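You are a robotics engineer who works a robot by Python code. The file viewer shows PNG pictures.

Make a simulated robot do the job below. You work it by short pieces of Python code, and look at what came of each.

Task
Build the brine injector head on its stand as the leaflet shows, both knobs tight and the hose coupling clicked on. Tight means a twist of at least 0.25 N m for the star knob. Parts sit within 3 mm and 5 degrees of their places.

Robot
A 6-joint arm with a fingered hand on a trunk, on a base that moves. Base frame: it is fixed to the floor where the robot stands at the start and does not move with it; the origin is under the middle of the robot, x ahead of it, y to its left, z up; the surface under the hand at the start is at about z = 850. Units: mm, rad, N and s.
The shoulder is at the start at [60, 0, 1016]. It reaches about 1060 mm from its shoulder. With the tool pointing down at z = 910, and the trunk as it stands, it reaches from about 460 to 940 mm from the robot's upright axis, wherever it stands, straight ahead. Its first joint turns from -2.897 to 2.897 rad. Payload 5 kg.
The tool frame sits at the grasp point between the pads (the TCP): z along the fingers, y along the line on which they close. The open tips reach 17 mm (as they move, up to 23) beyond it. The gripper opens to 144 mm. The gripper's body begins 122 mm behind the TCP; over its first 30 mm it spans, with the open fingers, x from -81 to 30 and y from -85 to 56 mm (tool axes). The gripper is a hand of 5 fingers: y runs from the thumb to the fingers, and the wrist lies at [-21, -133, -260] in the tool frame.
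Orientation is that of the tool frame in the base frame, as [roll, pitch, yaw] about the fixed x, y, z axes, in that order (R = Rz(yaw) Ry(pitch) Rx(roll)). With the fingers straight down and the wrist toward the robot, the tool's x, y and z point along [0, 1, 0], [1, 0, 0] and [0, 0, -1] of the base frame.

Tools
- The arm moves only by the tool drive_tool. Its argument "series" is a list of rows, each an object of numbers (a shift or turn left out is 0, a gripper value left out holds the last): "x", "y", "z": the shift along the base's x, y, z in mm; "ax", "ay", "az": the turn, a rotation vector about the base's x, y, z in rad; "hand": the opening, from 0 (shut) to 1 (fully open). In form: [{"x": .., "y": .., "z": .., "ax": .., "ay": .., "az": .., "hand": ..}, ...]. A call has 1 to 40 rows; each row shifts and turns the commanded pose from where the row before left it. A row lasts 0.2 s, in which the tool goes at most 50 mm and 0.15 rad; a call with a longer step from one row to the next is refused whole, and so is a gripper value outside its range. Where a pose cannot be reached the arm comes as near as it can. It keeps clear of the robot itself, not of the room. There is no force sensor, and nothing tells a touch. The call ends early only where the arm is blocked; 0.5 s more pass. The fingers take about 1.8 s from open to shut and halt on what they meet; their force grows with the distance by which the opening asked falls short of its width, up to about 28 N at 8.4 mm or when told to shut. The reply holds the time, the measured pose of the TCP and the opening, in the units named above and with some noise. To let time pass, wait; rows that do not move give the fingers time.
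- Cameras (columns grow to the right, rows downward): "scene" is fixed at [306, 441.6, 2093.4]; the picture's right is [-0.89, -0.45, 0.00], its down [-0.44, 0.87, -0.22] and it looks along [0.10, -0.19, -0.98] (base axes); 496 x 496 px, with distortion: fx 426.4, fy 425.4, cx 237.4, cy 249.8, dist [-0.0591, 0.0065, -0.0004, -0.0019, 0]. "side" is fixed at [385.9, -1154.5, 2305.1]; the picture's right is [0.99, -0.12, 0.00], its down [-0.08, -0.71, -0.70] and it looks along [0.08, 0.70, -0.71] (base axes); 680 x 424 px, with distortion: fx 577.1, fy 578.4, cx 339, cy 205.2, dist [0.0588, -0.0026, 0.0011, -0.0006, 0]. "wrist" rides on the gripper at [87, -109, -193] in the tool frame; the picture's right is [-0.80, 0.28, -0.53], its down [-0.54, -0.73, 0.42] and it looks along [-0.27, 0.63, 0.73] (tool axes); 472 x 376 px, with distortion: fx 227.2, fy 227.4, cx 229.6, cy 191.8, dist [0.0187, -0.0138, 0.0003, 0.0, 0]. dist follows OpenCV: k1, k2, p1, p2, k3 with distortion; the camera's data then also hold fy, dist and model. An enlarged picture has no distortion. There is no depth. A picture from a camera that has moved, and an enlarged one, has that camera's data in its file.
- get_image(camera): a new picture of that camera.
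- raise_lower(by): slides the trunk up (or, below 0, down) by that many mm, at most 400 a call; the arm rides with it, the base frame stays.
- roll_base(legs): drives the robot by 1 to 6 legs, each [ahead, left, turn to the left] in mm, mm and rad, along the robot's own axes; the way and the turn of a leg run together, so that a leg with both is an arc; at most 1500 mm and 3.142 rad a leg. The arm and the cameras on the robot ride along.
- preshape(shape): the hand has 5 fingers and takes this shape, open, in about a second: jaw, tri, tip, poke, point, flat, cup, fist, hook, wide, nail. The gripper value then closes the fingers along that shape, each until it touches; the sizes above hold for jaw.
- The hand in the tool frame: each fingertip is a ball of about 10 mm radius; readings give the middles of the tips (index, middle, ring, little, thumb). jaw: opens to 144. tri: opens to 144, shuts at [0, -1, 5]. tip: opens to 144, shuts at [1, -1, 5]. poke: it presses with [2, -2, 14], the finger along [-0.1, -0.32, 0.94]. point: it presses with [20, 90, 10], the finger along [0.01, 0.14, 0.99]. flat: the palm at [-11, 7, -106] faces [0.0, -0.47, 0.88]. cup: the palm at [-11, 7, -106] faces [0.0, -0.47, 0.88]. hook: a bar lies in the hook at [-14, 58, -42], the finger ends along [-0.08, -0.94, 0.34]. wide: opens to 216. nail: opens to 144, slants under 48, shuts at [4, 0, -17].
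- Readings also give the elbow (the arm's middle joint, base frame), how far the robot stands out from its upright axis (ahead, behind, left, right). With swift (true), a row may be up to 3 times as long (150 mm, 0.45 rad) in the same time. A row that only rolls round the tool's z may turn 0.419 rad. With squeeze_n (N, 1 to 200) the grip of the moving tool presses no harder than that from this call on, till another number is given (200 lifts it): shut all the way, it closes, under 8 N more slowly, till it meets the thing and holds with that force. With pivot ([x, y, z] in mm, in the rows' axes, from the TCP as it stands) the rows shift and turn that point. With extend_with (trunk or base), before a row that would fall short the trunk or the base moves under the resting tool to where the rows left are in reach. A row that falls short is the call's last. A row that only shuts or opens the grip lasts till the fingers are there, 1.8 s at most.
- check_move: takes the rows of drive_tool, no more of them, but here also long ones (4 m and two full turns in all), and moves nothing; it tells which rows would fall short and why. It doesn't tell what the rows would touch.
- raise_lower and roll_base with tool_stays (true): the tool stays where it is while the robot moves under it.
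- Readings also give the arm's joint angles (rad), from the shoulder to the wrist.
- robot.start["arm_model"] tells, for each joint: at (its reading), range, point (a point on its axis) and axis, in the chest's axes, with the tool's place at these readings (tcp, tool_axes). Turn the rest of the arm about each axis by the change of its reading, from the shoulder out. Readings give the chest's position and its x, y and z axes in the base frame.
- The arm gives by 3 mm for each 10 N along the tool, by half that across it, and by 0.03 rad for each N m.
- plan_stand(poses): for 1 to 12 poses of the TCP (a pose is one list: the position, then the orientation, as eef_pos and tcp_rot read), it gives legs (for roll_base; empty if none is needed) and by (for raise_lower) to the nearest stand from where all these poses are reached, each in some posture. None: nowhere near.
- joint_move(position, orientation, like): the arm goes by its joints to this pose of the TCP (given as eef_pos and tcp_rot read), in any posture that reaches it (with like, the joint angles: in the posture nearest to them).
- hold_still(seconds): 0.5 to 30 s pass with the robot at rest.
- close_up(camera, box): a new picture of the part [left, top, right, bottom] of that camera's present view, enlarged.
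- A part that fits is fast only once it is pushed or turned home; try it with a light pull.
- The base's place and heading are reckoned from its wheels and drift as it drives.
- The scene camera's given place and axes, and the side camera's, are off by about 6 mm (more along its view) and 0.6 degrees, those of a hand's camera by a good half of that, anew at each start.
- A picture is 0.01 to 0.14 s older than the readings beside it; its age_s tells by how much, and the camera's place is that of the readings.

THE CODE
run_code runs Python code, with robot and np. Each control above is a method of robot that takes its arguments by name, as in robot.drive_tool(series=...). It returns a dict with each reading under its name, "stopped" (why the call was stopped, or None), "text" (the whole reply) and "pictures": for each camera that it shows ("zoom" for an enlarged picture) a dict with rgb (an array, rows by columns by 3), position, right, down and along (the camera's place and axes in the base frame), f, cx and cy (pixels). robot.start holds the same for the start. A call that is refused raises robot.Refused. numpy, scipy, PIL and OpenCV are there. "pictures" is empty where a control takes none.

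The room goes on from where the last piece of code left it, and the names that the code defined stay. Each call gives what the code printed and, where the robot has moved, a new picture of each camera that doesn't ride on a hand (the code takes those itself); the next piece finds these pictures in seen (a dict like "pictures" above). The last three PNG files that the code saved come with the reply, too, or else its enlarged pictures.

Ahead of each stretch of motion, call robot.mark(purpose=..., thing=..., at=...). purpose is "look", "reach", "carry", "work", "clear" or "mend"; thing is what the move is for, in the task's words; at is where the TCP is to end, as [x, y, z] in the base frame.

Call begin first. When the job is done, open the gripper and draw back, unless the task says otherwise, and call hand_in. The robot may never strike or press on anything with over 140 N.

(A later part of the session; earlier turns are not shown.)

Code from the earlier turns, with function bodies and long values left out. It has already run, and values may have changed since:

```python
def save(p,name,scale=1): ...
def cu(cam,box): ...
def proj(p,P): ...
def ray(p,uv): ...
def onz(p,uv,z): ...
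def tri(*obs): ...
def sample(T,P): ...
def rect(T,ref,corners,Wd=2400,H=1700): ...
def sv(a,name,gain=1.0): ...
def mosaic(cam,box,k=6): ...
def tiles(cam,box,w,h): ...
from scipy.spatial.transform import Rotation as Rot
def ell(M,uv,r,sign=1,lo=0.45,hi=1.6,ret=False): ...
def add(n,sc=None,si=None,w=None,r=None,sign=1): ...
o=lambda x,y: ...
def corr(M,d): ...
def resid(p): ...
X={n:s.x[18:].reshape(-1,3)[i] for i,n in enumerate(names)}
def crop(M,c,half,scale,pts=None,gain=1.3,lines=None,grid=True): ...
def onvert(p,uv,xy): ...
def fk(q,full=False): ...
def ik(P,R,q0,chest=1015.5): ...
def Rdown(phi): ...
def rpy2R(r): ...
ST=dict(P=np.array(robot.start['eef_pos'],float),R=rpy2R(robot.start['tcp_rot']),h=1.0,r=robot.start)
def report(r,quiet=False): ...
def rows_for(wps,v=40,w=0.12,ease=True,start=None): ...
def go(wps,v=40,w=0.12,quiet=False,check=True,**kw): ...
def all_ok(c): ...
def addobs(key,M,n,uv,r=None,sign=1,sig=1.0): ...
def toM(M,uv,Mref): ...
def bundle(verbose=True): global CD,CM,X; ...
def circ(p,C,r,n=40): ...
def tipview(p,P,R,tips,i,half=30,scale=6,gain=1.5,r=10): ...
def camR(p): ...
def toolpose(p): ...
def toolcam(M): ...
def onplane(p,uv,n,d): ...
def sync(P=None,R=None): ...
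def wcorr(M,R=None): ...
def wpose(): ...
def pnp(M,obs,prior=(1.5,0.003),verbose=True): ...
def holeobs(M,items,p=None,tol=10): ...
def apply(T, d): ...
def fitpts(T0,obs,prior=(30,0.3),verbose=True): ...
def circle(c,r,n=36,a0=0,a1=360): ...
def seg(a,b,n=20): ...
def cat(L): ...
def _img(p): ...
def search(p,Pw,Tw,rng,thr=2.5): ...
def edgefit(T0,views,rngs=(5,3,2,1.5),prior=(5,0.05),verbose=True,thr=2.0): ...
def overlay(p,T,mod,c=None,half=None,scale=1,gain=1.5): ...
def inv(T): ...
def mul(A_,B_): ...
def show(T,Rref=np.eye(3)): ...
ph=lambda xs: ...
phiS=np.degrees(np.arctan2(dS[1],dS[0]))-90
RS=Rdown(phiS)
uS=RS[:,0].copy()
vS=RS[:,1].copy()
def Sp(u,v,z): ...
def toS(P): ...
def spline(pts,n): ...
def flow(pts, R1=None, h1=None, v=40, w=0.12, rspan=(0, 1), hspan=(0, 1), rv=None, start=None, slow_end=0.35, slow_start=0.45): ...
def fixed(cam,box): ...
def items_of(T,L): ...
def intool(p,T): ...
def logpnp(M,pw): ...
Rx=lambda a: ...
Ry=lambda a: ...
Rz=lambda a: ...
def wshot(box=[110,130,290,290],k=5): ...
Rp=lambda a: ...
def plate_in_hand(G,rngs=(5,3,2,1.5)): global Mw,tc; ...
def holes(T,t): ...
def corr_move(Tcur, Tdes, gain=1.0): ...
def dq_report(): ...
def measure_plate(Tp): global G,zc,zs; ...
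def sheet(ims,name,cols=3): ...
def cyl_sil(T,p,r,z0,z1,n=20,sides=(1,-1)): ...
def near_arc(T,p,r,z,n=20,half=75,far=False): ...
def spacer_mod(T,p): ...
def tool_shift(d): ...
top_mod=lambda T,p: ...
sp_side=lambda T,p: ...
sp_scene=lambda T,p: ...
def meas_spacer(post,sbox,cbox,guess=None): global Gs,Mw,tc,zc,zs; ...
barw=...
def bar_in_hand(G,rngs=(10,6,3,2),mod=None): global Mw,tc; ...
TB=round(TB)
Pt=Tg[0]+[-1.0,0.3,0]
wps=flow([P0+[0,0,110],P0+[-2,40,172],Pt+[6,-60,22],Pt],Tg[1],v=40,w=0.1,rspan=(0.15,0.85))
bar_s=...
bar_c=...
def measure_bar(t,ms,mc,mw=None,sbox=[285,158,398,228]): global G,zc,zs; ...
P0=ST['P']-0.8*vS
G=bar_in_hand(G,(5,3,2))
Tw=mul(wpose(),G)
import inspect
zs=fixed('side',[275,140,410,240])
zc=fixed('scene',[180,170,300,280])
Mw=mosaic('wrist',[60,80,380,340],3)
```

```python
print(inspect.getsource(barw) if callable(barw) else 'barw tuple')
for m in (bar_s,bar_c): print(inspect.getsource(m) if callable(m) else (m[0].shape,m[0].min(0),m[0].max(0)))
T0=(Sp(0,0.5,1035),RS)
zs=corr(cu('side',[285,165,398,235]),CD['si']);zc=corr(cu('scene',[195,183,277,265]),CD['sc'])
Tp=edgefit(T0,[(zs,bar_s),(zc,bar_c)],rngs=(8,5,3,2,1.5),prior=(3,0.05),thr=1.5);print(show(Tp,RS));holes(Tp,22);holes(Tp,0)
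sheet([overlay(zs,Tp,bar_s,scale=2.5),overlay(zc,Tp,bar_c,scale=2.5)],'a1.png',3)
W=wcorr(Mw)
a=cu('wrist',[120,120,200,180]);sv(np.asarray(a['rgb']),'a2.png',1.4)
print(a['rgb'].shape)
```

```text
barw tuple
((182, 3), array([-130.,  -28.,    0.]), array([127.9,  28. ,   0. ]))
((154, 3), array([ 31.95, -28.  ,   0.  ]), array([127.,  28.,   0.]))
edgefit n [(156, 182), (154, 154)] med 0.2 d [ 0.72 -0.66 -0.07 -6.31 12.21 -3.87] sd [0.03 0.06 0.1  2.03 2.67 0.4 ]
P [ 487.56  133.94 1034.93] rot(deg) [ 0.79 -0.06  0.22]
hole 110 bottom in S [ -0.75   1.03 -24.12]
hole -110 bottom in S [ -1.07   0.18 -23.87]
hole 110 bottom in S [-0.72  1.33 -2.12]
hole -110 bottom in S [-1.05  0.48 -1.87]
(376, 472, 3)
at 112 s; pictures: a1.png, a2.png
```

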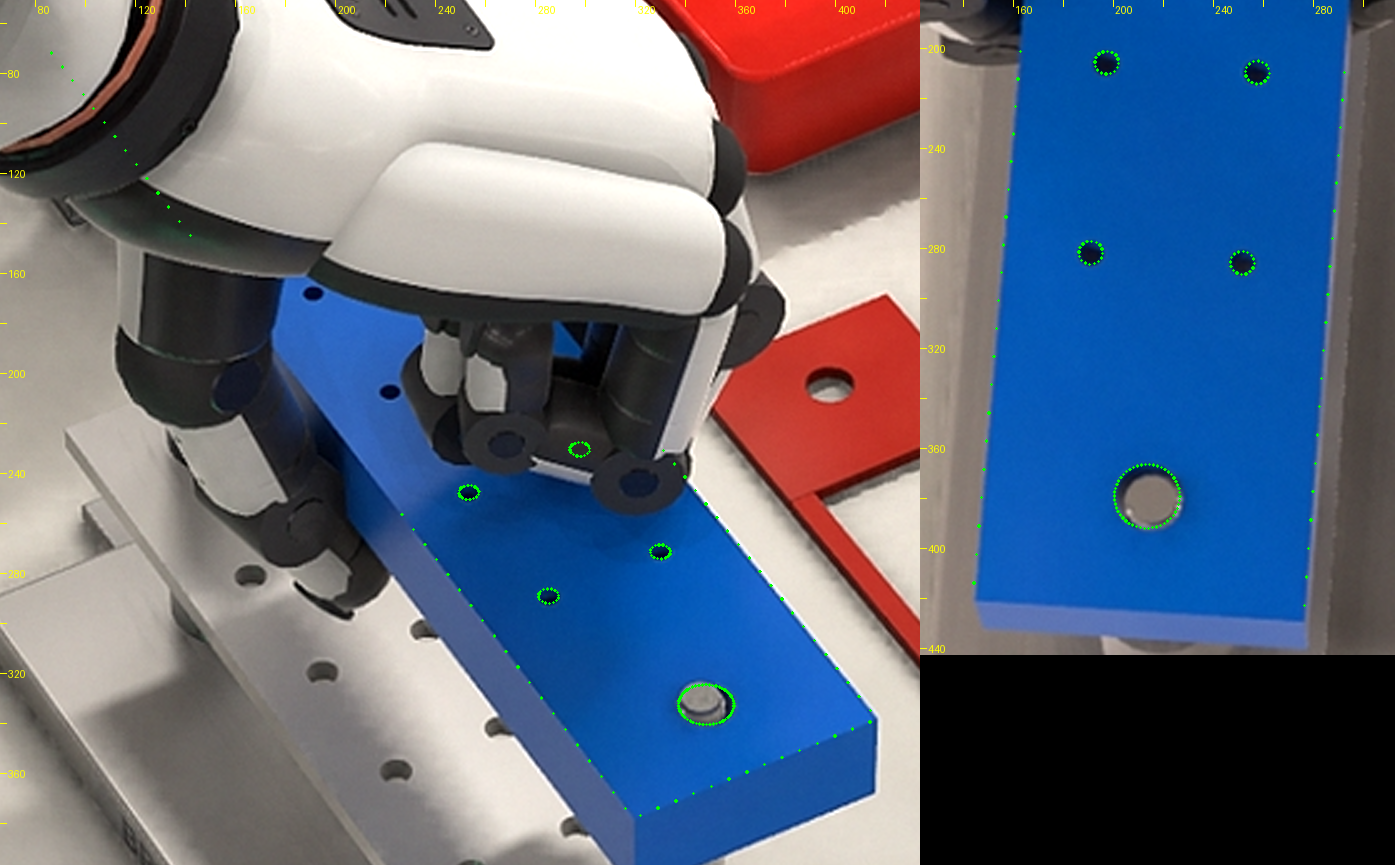

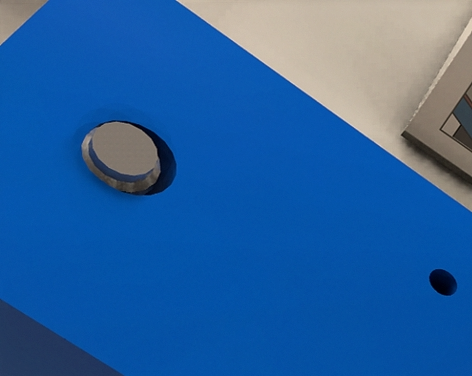

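```python
print(ST['P'],ST['h'],toS(ST['P']))
robot.mark(purpose='mend',thing='blue bar',at=list(Sp(0,0,945)))
P0=ST['P'].copy()
u3=np.r_[uS[:2],0];v3=np.r_[vS[:2],0];z3=np.array([0,0,1.])
go([dict(P=P0+0.3*u3-0.7*v3+3.5*z3,n=1),dict(P=P0+1.0*u3-1.3*v3+4*z3,n=2),dict(P=P0+1.6*u3-1.7*v3+4*z3,n=2)],squeeze_n=22)
print(ST['r']['fingertips'])
def mbar(T0,ms=None,mc=None,sbox=[285,165,398,235],cbox=[195,183,277,265],t=22,rngs=(6,4,3,2,1.5)):
    global zs,zc
    ms=ms or bar_s;mc=mc or bar_c
    zs=corr(cu('side',sbox),CD['si']);zc=corr(cu('scene',cbox),CD['sc'])
    Tp=edgefit(T0,[(zs,ms),(zc,mc)],rngs=rngs,prior=(3,0.05),thr=1.5);print(show(Tp,RS));holes(Tp,t)
    sheet([overlay(zs,Tp,ms,scale=2.5),overlay(zc,Tp,mc,scale=2.5)],'a1.png',3);return Tp
Tp=mbar(Tp)
```

```text
[486.48 135.74 980.59] 0.0 [  1.19   0.61 980.59]
check: every row is in reach
fingertips at the last pose, as now bent (base frame): [[503.0, 155.0, 979.0], [506.0, 130.0, 981.0], [494.0, 101.0, 1076.0], [501.0, 84.0, 1083.0], [464.0, 128.0, 982.0]]
t 113.2 stopped None P [486.  134.1 989. ] err [ 1.7  -2.46  4.41] rot err mrad [ -6.81 -18.34  -3.65] w 32.2
  tips [[11.9, 23.0, 5.3], [-12.5, 15.1, 0.4], [-34.9, -5.7, -93.2], [-52.5, -7.0, -99.7], [0.8, -22.3, 1.8]] q [-0.204, -0.34, 0.0, 2.285, 0.035, 0.646, -0.499] chest [-0.1, -0.1, 1015.3]
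[[11.9, 23.0, 5.3], [-12.5, 15.1, 0.4], [-34.9, -5.7, -93.2], [-52.5, -7.0, -99.7], [0.8, -22.3, 1.8]]
edgefit n [(158, 182), (154, 154)] med 0.19 d [ -0.04   0.04  -0.   -13.05  30.28   0.14] sd [0.03 0.06 0.09 1.92 2.49 0.4 ]
P [ 487.52  133.98 1034.93] rot(deg) [ 2.67 -0.09  0.21]
hole 110 bottom in S [ -0.7    0.26 -24.15]
hole -110 bottom in S [ -1.03  -0.55 -23.8 ]
at 113 s; pictures: scene, side, a1.png
```

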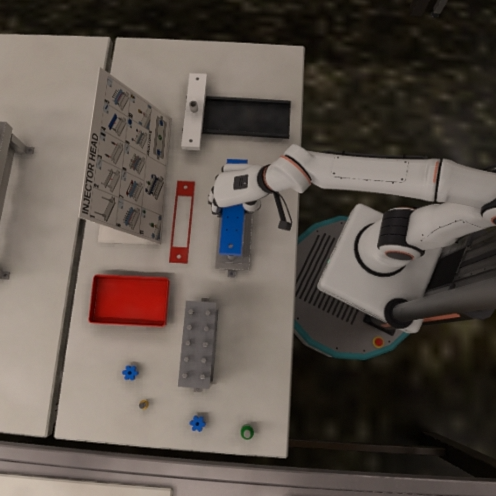

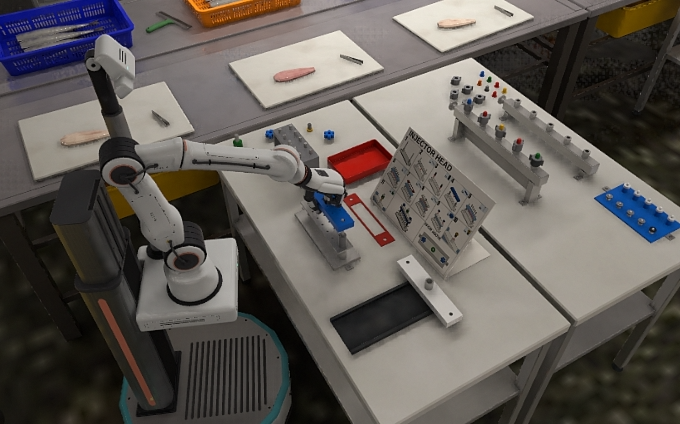

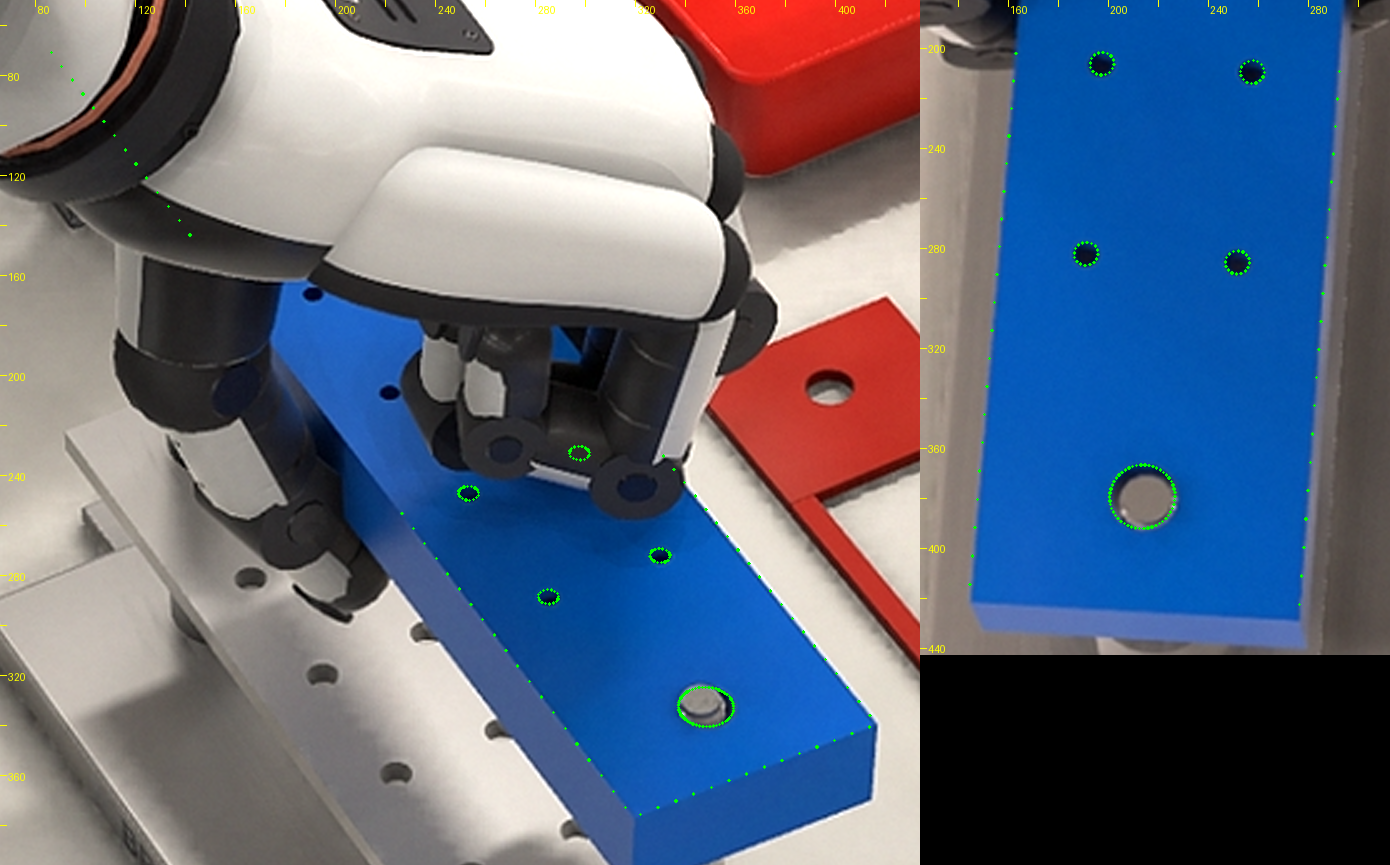

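```python
piv=Sp(0,0,1013)
Rd=Rot.from_rotvec(-np.radians(2.4)*u3).as_matrix()
P0=ST['P'].copy()
P1=piv+Rd@(P0-piv)+2.2*u3+1.5*z3
print(P1-P0)
go([dict(P=P1,R=Rd@ST['R'],n=4)],squeeze_n=22)
Tp=mbar(Tp)
```

```text
[0.25 2.49 1.48]
check: every row is in reach
fingertips at the last pose, as now bent (base frame): [[503.0, 158.0, 981.0], [505.0, 132.0, 984.0], [492.0, 102.0, 1078.0], [498.0, 85.0, 1085.0], [466.0, 131.0, 982.0]]
t 114.2 stopped None P [485.  135.2 984.6] err [ 0.46 -3.84 -1.47] rot err mrad [-2.92  3.8  -7.76] w 31.8
  tips [[11.9, 24.4, 4.7], [-12.5, 15.1, 0.4], [-34.9, -5.7, -93.2], [-52.5, -7.0, -99.7], [1.5, -20.9, 2.4]] q [-0.201, -0.351, 0.0, 2.314, 0.082, 0.606, -0.511] chest [0.4, -0.2, 1015.2]
edgefit n [(110, 182), (154, 154)] med 0.53 d [-1.29  2.16 -1.85 23.99 25.69 -1.34] sd [0.05 0.11 0.17 3.74 5.66 0.69]
P [ 486.22  136.14 1033.08] rot(deg) [3.5  1.75 0.25]
hole 110 bottom in S [  2.44  -0.25 -22.46]
hole -110 bottom in S [  2.22  -1.4  -29.14]
at 114 s; pictures: scene, side, a1.png
```

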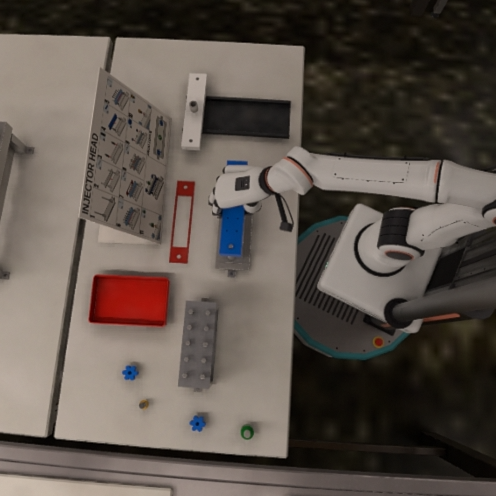

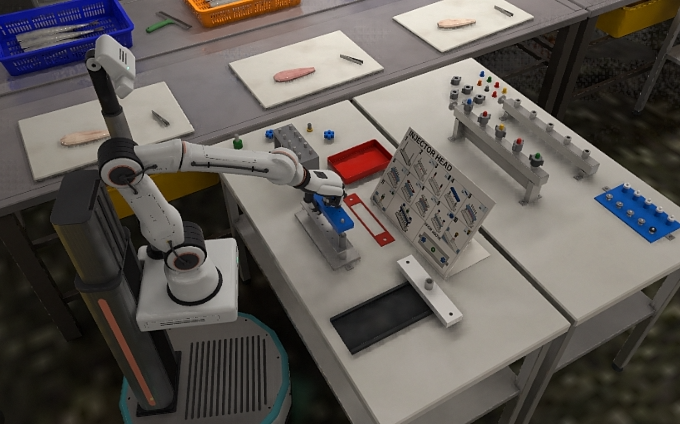

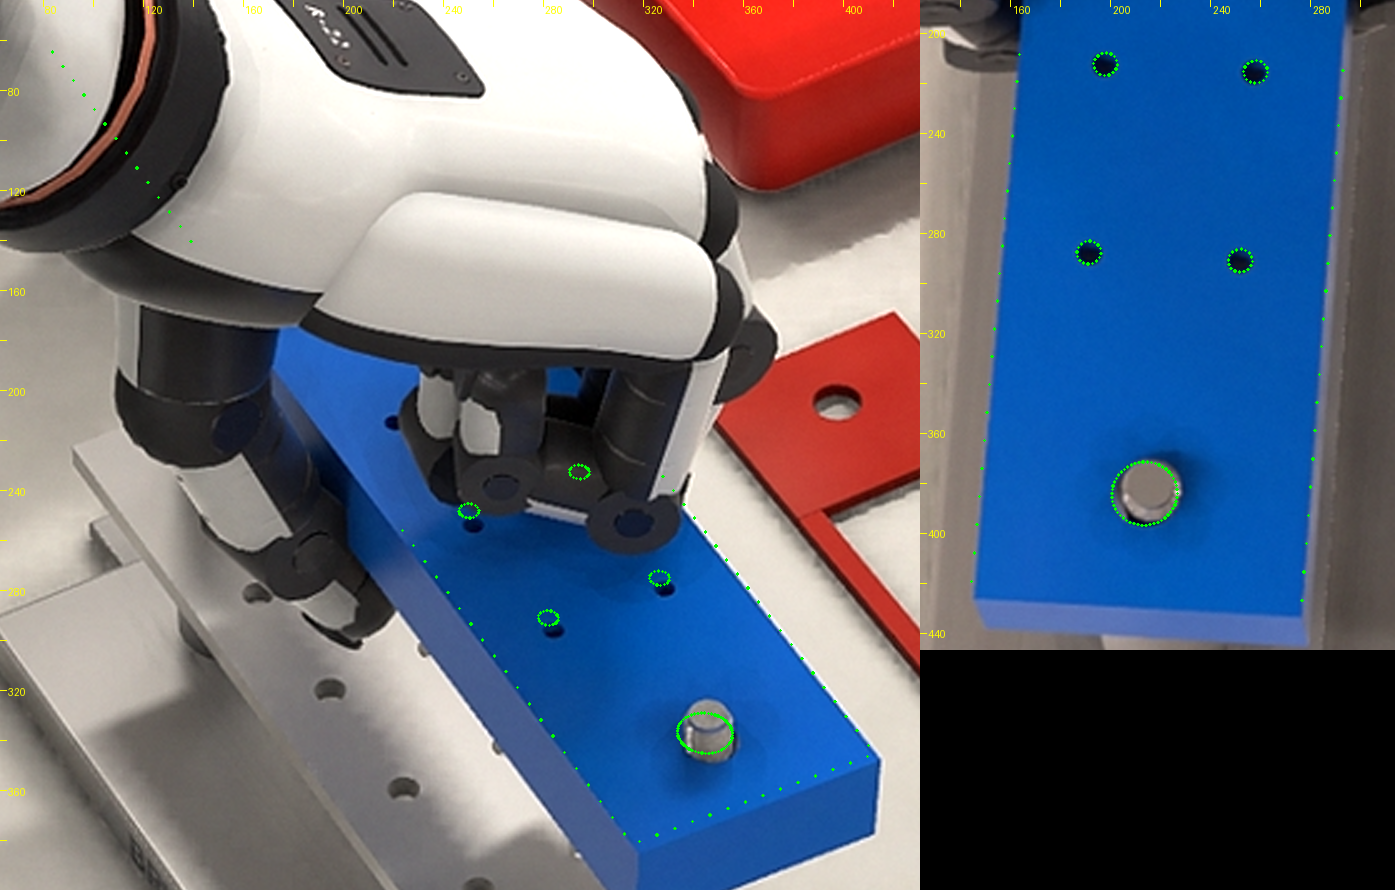

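```python
Tp=mbar((Sp(0.3,0,1028),RS),rngs=(8,6,4,3,2,1.5))
```

```text
edgefit n [(156, 182), (153, 154)] med 0.22 d [ 0.76  0.38  1.51 -7.   48.03 -3.45] sd [0.03 0.07 0.11 2.07 2.65 0.42]
P [ 487.03  135.06 1029.51] rot(deg) [2.69 0.69 0.2 ]
hole 110 bottom in S [  0.78   0.23 -28.07]
hole -110 bottom in S [  0.47  -0.59 -30.72]
at 114 s; pictures: a1.png
```

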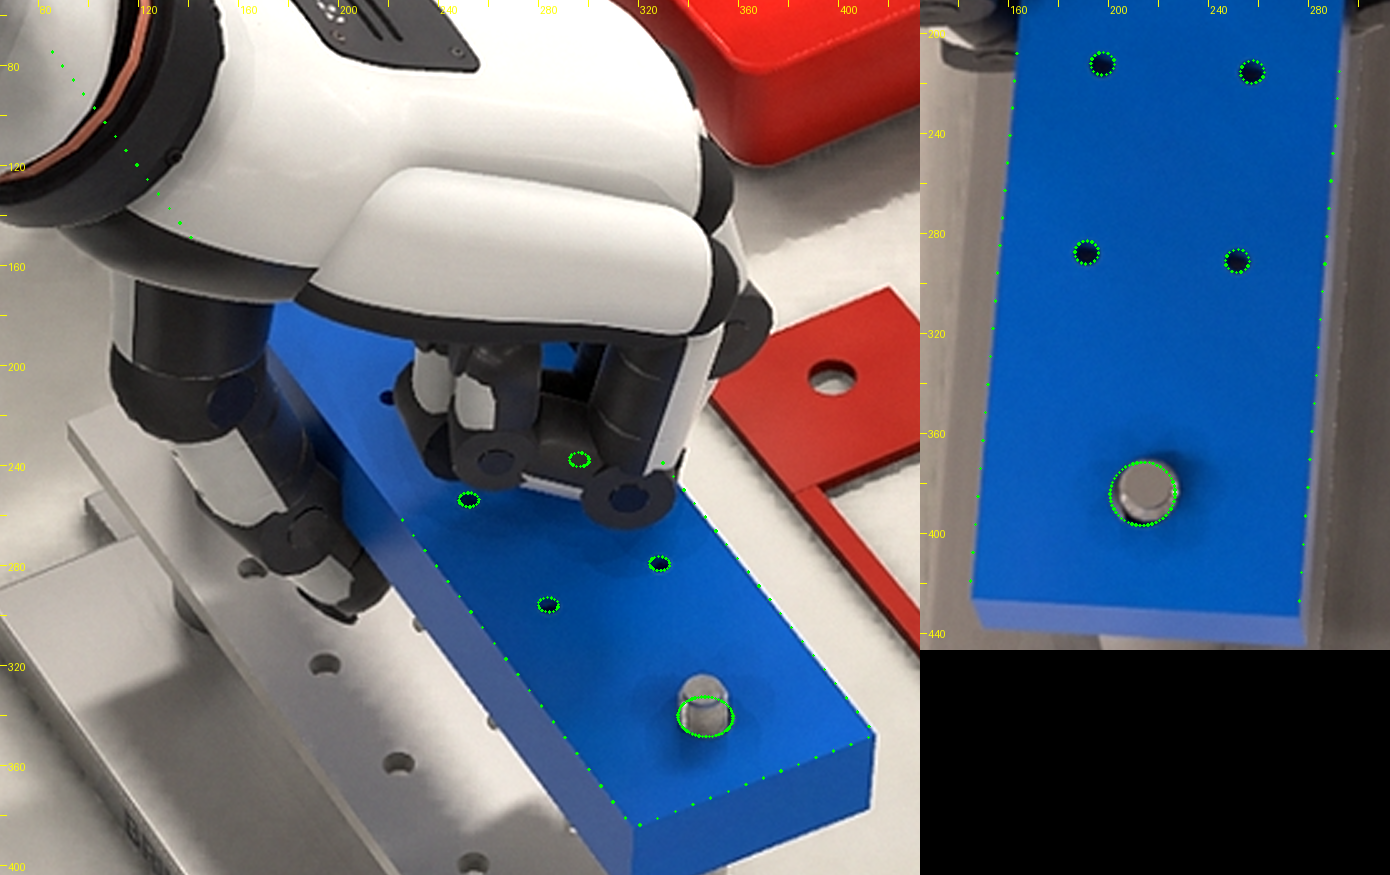

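```python
piv=Sp(0,0,1018)
Rd=Rot.from_rotvec(-np.radians(2.0)*u3).as_matrix()
P1=piv+Rd@(ST['P']-piv)-1.2*u3
robot.mark(purpose='mend',thing='blue bar',at=list(P1-38*z3))
r=go([dict(P=P1-3*z3,R=Rd@ST['R'],n=2),dict(P=P1-18*z3,n=3)],squeeze_n=12,quiet=False)
Tp=mbar((Sp(0.3,0,1011.5),RS),rngs=(8,6,4,3,2,1.5))
```

```text
check: every row is in reach
fingertips at the last pose, as now bent (base frame): [[506.0, 158.0, 964.0], [507.0, 131.0, 967.0], [490.0, 100.0, 1059.0], [496.0, 83.0, 1066.0], [468.0, 130.0, 964.0]]
t 115.5 stopped None P [487.4 135.5 966.7] err [ 1.36 -2.87 -1.39] rot err mrad [-2.76  3.77 -3.76] w 31.8
  tips [[12.6, 25.4, 5.1], [-13.5, 19.2, 3.6], [-34.9, -5.7, -93.2], [-52.5, -7.0, -99.7], [0.3, -21.5, 2.6]] q [-0.194, -0.349, 0.0, 2.372, 0.19, 0.503, -0.576] chest [-0.1, 1.1, 1015.4]
edgefit n [(154, 182), (144, 154)] med 0.23 d [ 0.49  0.4   0.52  7.4   4.84 -3.18] sd [0.03 0.06 0.1  2.16 2.82 0.41]
P [ 486.75  135.08 1012.02] rot(deg) [0.09 0.5  0.18]
hole 110 bottom in S [  0.83   0.92 -45.95]
hole -110 bottom in S [  0.51   0.22 -47.87]
at 116 s; pictures: scene, side, a1.png
```

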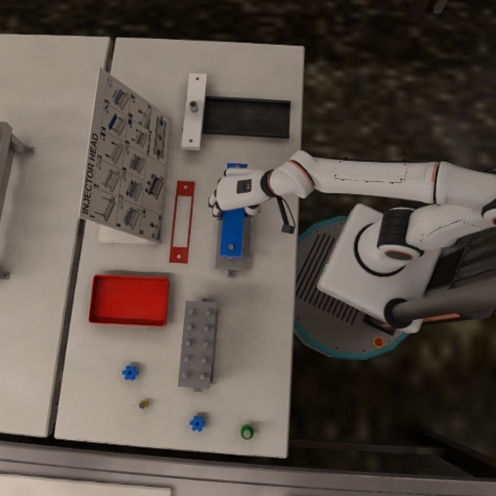

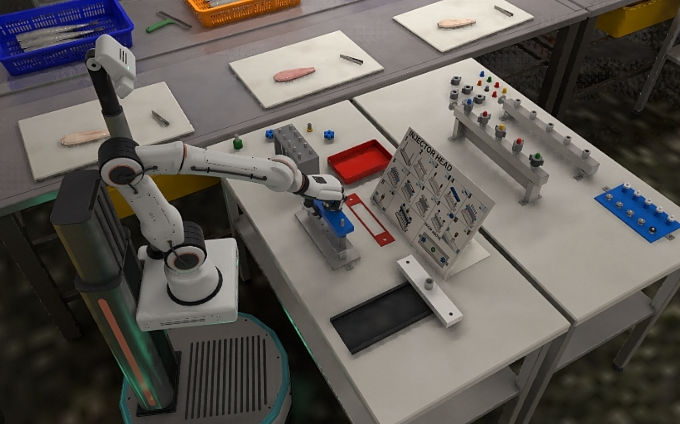

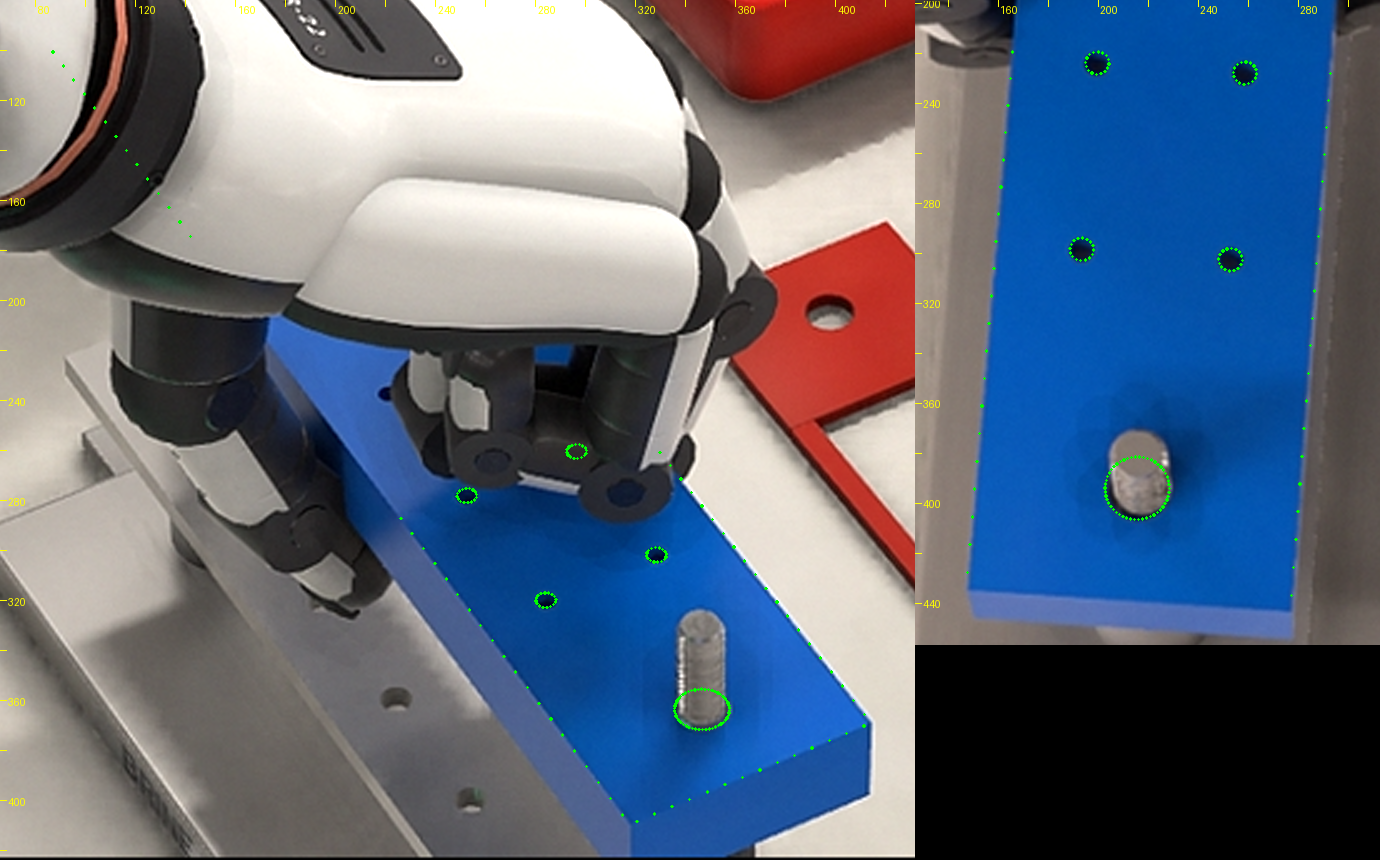

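```python
P1=ST['P']-1.0*u3-0.6*v3-22*z3
r=go([dict(P=P1+4*z3,n=3),dict(P=P1,n=2)],squeeze_n=12)
Tp=mbar((Sp(0.3,0,991.1),RS),rngs=(8,6,4,3,2,1.5))
```

```text
check: every row is in reach
fingertips at the last pose, as now bent (base frame): [[506.0, 157.0, 942.0], [510.0, 132.0, 943.0], [490.0, 99.0, 1037.0], [495.0, 82.0, 1044.0], [467.0, 129.0, 941.0]]
t 116.9 stopped None P [486.7 134.9 945.6] err [ 0.83 -2.31 -0.49] rot err mrad [-6.35 -3.17 -5.76] w 31.6
  tips [[11.9, 24.3, 6.1], [-13.5, 19.2, 3.6], [-35.6, -6.1, -92.9], [-52.5, -7.0, -99.7], [0.3, -21.5, 2.6]] q [-0.195, -0.323, 0.0, 2.409, 0.248, 0.429, -0.6] chest [-0.2, 1.1, 1015.5]
edgefit n [(148, 182), (152, 154)] med 0.22 d [ 0.26  0.59  0.15  1.43  1.64 -1.87] sd [0.03 0.07 0.1  2.5  3.   0.44]
P [486.53 135.27 991.25] rot(deg) [0.06 0.11 0.11]
hole 110 bottom in S [  0.95   0.65 -67.46]
hole -110 bottom in S [  0.62   0.24 -67.89]
at 117 s; pictures: scene, side, a1.png
```

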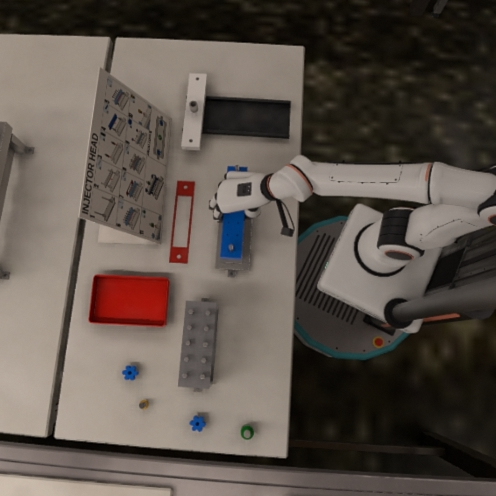

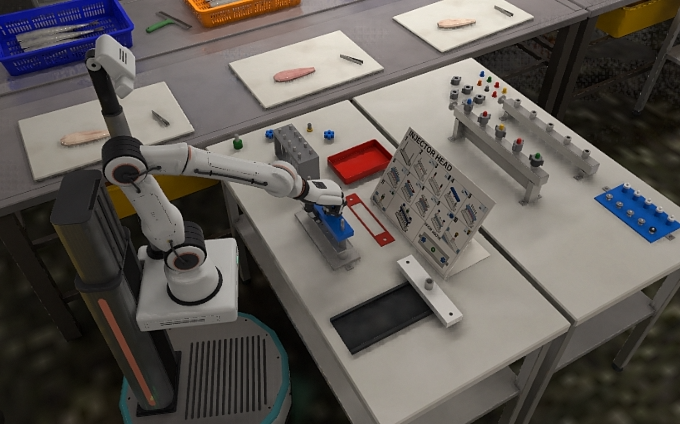

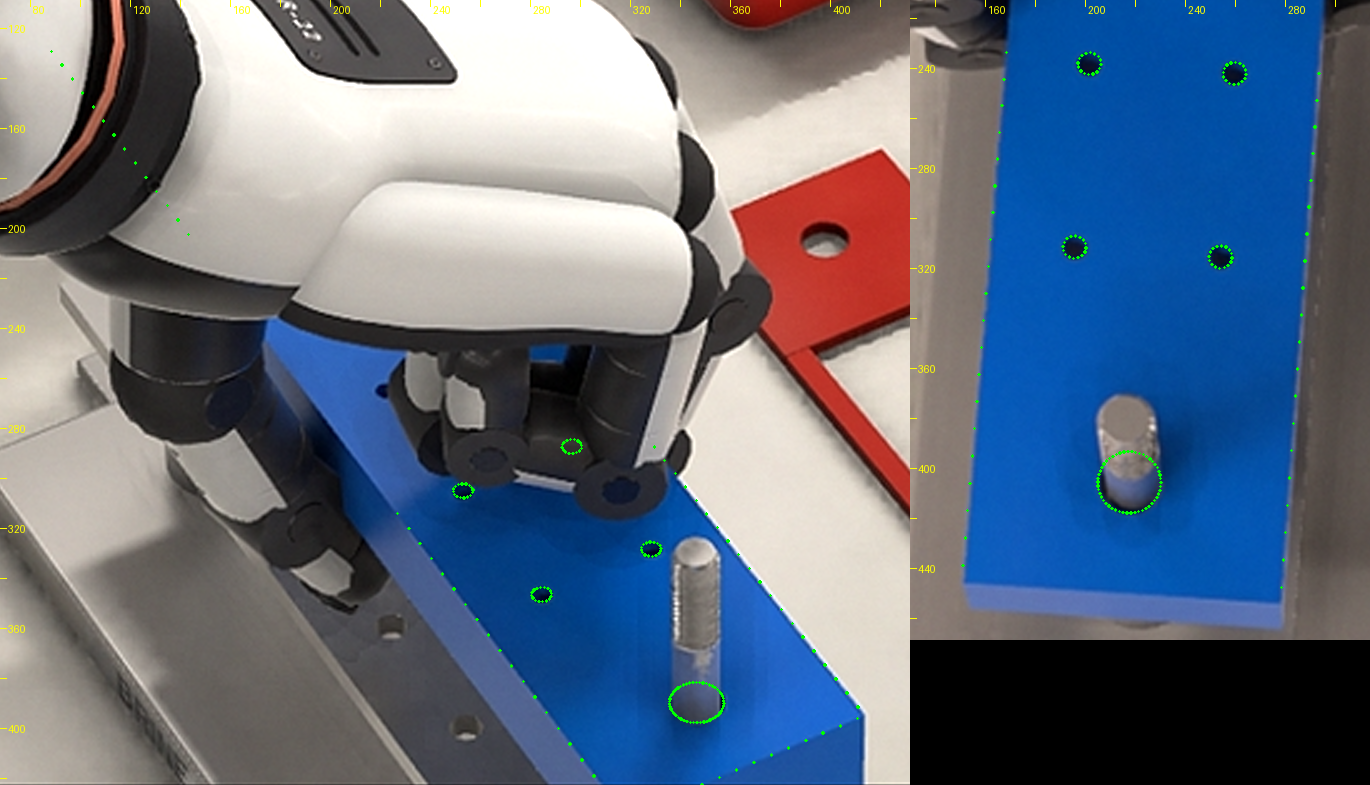

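```python
print({k:toS(X[k]).round(1) for k in X if k.startswith('N')})
RN=Rdown(phiS+30)
def headTCP(H,R,z,off=(0,2.5)):
    P=np.array([H[0],H[1],z],float)-R@np.array([off[0],off[1],0.]);P[2]=z;return P
Pg=headTCP(X['Nf0'],RN,988.5)
robot.mark(purpose='clear',thing='blue bar',at=list(Sp(0,0,1050)))
P0=ST['P'].copy()
go([dict(P=P0+1*z3,h=0.3,n=1),dict(P=P0+2*z3,h=0.42,n=1),dict(P=P0+3*z3,h=0.52,n=1),dict(P=P0+5*z3,h=0.56,n=2)],squeeze_n=12)
```

```text
{'Nn0': array([279.8,  47.6, 989.3]), 'Nn1': array([320.2,  47.8, 989.1]), 'Nn2': array([360.1,  47.9, 989.2]), 'Nn3': array([400. ,  48. , 989.1]), 'Nn4': array([440.2,  47.7, 990.3]), 'Nf0': array([280.1,  91.8, 989.1]), 'Nf1': array([320.4,  91.9, 988.8]), 'Nf2': array([360.2,  91.9, 989.3]), 'Nf3': array([400.4,  92. , 989.2]), 'Nf4': array([440.3,  91.8, 990.5])}
check: every row is in reach
fingertips at the last pose, as now bent (base frame): [[505.0, 157.0, 947.0], [510.0, 132.0, 948.0], [490.0, 98.0, 1042.0], [495.0, 82.0, 1049.0], [467.0, 129.0, 946.0]]
t 118.3 stopped None P [488.2 137.  950.3] err [ 2.33 -0.21 -0.79] rot err mrad [-2.37  2.84 -0.76] w 70.7
  tips [[12.8, 48.9, 5.8], [-13.3, 47.8, 4.9], [-35.1, -10.3, -81.8], [-51.9, -9.7, -90.7], [-0.1, -50.5, 5.1]] q [-0.19, -0.326, 0.0, 2.398, 0.253, 0.454, -0.618] chest [-0.1, 1.3, 1015.5]
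at 118 s; pictures: scene, side
```

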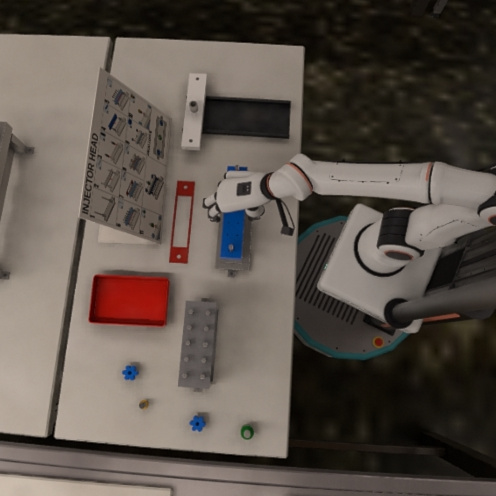

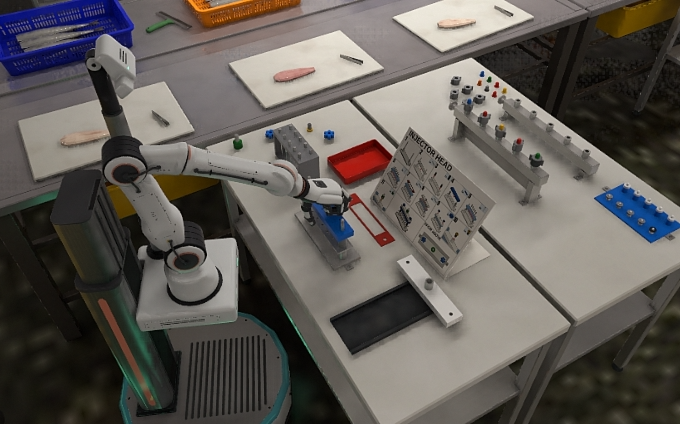

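```python
robot.mark(purpose='reach',thing='needle',at=list(Pg))
P0=ST['P'].copy()
w=flow([P0+[0,0,35],P0+[0,0,70],Sp(20,8,1062),Sp(110,42,1085),Sp(225,80,1072),Pg+[0,0,48],Pg+[0,0,24]],RN,0.16,v=42,rspan=(0.25,0.85),hspan=(0.28,0.8))
go(w)
zs=corr(cu('side',[262,115,345,175]),CD['si']);zc=corr(cu('scene',[170,285,252,367]),CD['sc']);Mw=wshot([130,150,300,300],5)
sheet([crop(zs,(340,212),(340,212),1.4),crop(zc,(248,248),248,1.4)],'a1.png');sv(Mw['rgb'],'a2.png',1.4)
```

```text
check: every row is in reach
fingertips at the last pose, as now bent (base frame): [[483.0, 472.0, 1005.0], [503.0, 457.0, 1005.0], [485.0, 396.0, 1092.0], [498.0, 386.0, 1102.0], [432.0, 385.0, 1006.0]]
t 121.2 stopped None P [ 462.5  425.3 1010.7] err [ 1.18 -0.91 -1.8 ] rot err mrad [-5.24  4.   -3.15] w 22.8
  tips [[12.1, 22.5, 6.2], [-11.6, 21.8, 4.5], [-35.4, -9.7, -79.3], [-51.6, -12.4, -87.4], [0.7, -22.7, 4.2]] q [-0.737, 0.051, 0.0, 1.85, 0.003, 0.717, -0.485] chest [1.6, 2.2, 1015.1]
at 121 s; pictures: scene, side, a1.png, a2.png
```

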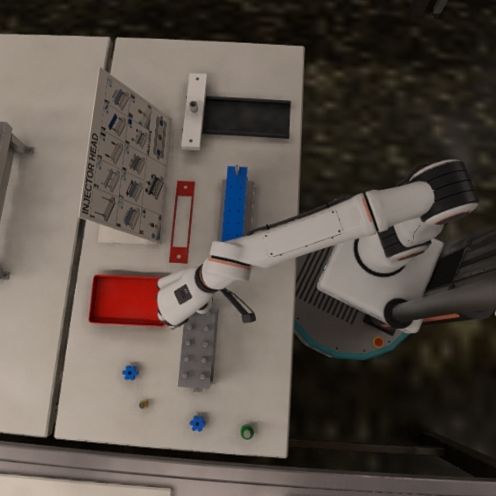

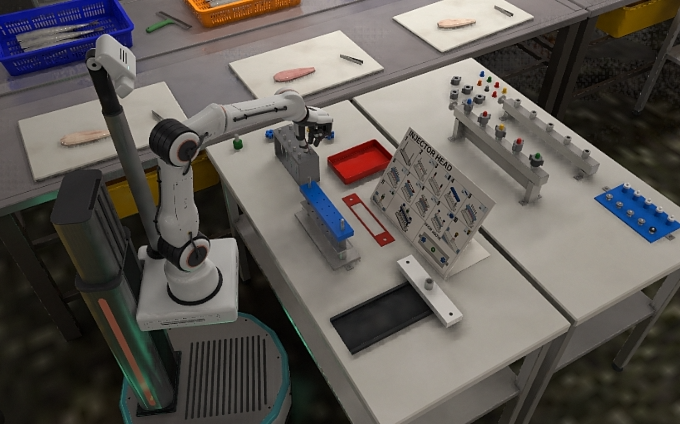

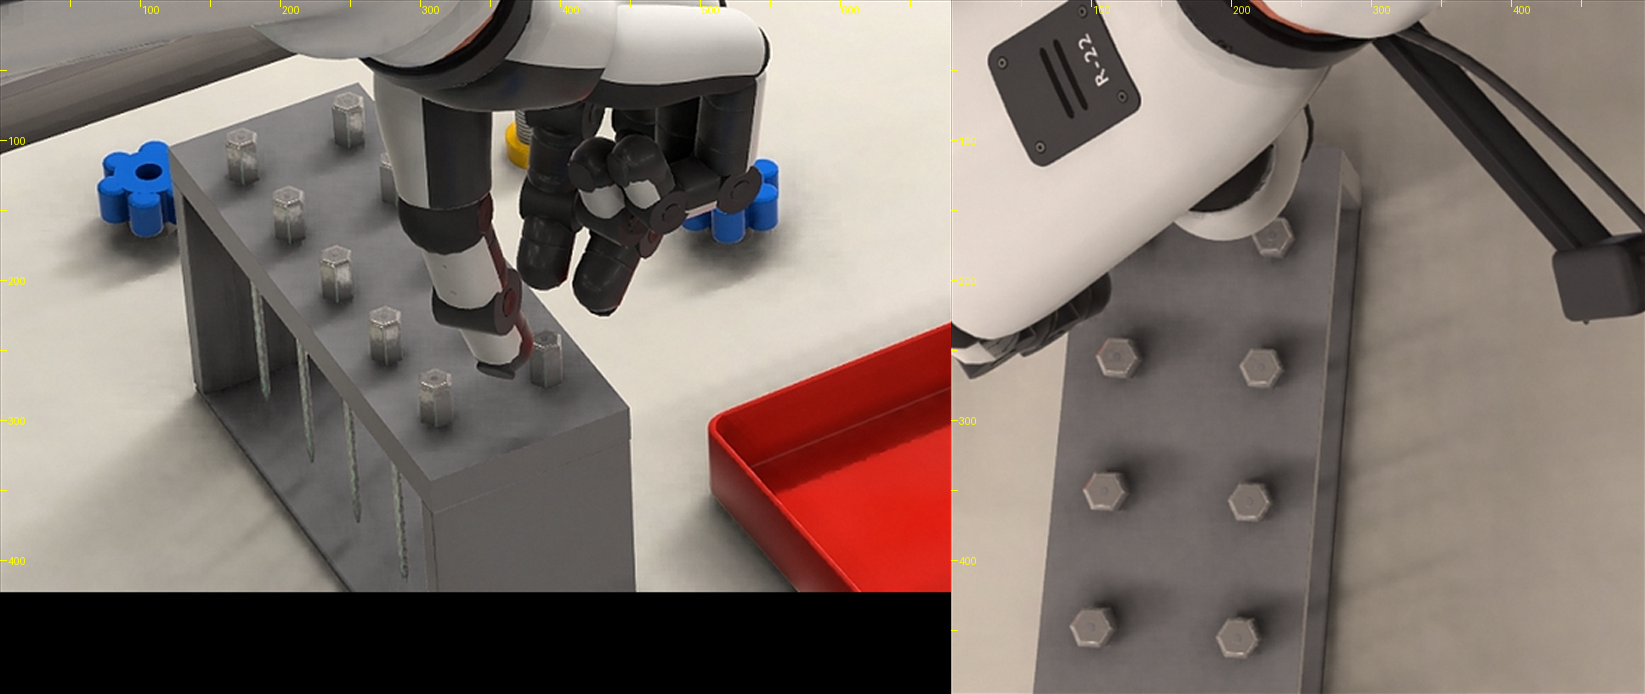

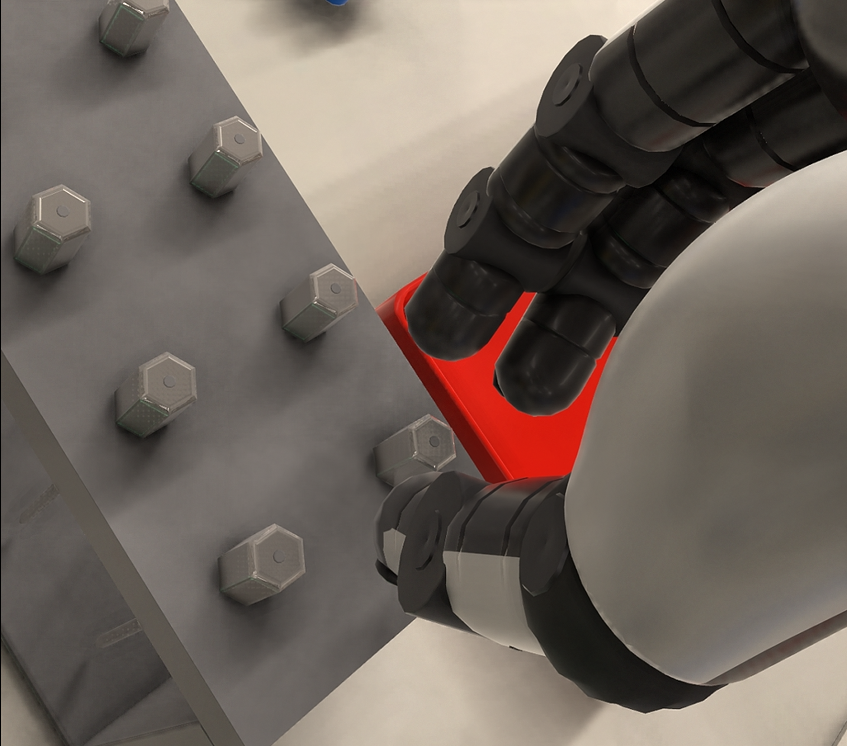

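```python
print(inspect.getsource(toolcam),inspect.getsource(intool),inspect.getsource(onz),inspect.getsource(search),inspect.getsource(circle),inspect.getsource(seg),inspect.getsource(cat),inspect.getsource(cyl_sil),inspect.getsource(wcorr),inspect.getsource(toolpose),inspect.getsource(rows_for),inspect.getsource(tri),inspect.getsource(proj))
W=wcorr(Mw);Tt=toolpose(W)
print('tool',Tt[0],Tt[0]-ST['P'],Rot.from_matrix(Tt[1]@ST['R'].T).as_rotvec()*1e3)
for k,uv in dict(Nf0=(434,441),Nf1=(335.5,288.5),Nf2=(240,139.5),Nn0=(279,557),Nn1=(169,382),Nn2=(62,211.5)).items():
    Pq=onz(W,uv,989.2);print(k,(Pq-X[k]).round(2),(Tt[1].T@(Pq-Tt[0])).round(2))
```

```text
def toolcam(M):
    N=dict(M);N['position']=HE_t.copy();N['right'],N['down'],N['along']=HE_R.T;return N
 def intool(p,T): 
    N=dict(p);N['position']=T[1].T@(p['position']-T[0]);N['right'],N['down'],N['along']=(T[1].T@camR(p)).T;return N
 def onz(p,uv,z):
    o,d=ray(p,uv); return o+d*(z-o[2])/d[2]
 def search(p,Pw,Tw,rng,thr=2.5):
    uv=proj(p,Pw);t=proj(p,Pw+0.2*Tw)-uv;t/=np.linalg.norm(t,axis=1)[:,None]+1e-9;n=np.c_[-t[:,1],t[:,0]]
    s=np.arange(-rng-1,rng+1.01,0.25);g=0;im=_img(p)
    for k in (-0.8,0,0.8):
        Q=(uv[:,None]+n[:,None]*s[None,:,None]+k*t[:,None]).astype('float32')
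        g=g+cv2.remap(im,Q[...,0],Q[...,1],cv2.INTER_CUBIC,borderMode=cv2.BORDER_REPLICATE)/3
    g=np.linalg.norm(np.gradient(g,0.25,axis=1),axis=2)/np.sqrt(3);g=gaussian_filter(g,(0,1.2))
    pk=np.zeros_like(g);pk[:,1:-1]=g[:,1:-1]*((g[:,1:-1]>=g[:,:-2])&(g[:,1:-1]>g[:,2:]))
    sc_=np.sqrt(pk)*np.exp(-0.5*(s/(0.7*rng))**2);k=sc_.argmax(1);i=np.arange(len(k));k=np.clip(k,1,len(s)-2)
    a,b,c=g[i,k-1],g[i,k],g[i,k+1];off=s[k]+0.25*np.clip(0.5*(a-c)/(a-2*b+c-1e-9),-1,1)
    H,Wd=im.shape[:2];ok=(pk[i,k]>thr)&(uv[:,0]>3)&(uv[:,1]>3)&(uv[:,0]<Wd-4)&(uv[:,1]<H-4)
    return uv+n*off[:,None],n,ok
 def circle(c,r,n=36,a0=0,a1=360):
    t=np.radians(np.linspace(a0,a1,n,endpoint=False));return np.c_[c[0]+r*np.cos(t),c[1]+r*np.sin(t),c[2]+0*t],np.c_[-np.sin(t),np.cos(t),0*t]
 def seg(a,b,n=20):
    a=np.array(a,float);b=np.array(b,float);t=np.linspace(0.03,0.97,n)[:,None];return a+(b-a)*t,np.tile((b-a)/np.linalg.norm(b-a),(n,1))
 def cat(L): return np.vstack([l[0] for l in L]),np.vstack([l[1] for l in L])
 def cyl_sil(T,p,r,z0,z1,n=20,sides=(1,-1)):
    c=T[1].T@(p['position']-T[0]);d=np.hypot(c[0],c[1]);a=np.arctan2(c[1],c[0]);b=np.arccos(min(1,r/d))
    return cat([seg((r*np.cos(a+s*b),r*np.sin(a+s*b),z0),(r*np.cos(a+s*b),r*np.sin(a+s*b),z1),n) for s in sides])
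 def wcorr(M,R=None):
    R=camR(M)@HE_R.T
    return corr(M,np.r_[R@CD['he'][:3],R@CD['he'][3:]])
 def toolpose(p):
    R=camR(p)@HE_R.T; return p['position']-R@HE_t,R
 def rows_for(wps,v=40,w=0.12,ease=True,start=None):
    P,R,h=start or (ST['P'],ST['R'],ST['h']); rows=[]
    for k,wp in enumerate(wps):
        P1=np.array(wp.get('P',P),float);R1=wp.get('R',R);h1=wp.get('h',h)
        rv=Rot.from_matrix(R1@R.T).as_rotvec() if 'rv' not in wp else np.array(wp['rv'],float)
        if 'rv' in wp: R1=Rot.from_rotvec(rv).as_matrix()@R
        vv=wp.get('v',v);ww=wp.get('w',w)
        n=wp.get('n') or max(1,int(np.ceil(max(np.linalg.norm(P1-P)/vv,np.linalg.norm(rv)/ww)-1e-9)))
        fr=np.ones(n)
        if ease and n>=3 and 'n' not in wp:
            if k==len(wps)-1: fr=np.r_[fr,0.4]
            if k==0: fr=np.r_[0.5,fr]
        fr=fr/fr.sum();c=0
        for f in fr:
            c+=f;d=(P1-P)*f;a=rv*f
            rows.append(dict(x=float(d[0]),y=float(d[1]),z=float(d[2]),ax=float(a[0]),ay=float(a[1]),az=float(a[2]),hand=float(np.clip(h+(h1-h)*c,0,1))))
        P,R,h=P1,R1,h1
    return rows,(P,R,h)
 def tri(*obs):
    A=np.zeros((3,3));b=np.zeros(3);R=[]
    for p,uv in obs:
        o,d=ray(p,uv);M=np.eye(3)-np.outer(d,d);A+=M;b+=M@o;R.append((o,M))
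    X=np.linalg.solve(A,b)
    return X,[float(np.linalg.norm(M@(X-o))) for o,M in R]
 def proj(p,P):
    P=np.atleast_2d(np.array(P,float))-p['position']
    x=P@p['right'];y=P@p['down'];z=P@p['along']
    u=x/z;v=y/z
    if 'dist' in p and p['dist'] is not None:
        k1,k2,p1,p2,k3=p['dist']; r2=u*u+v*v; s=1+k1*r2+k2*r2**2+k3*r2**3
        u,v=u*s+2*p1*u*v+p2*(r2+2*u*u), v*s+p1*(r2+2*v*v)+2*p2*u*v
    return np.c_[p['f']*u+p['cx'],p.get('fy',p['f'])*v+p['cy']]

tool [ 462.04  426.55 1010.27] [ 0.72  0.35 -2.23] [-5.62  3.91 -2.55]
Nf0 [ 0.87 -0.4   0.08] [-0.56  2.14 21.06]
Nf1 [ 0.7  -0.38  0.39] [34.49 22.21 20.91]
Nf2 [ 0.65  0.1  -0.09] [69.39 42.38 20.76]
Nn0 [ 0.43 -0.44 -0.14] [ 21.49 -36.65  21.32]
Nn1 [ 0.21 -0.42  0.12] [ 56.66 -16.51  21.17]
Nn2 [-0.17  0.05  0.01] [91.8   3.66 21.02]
at 121 s; pictures: none, as the robot has not moved
```

```python
P1=ST['P']+ST['R']@np.array([-0.4,-0.3,21.0])
go([dict(P=P1+5*z3,n=1),dict(P=P1,h=0.13,n=1),dict(h=0,n=1)],squeeze_n=5)
Mw=wshot([130,150,300,300],5);sv(Mw['rgb'],'a2.png',1.5)
zs=corr(cu('side',[290,125,345,165]),CD['si']);sheet([crop(zs,(340,212),(340,212),1.6)],'a1.png')
```

```text
check: every row is in reach
fingertips at the last pose, as now bent (base frame): [[467.0, 450.0, 984.0], [486.0, 435.0, 985.0], [485.0, 396.0, 1069.0], [497.0, 384.0, 1078.0], [449.0, 407.0, 986.0]]
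t 123.5 stopped None P [462.1 425.8 988.9] err [ 0.65  0.08 -2.6 ] rot err mrad [-3.04  3.58 -4.15] w 2.7
  tips [[12.1, 12.0, 5.8], [-11.9, 10.8, 6.6], [-35.5, -9.9, -85.2], [-51.1, -10.0, -92.7], [-0.3, -12.8, 4.1]] q [-0.735, 0.063, 0.0, 1.89, 0.038, 0.656, -0.49] chest [1.6, 2.2, 1015.1]
at 124 s; pictures: scene, side, a2.png, a1.png
```

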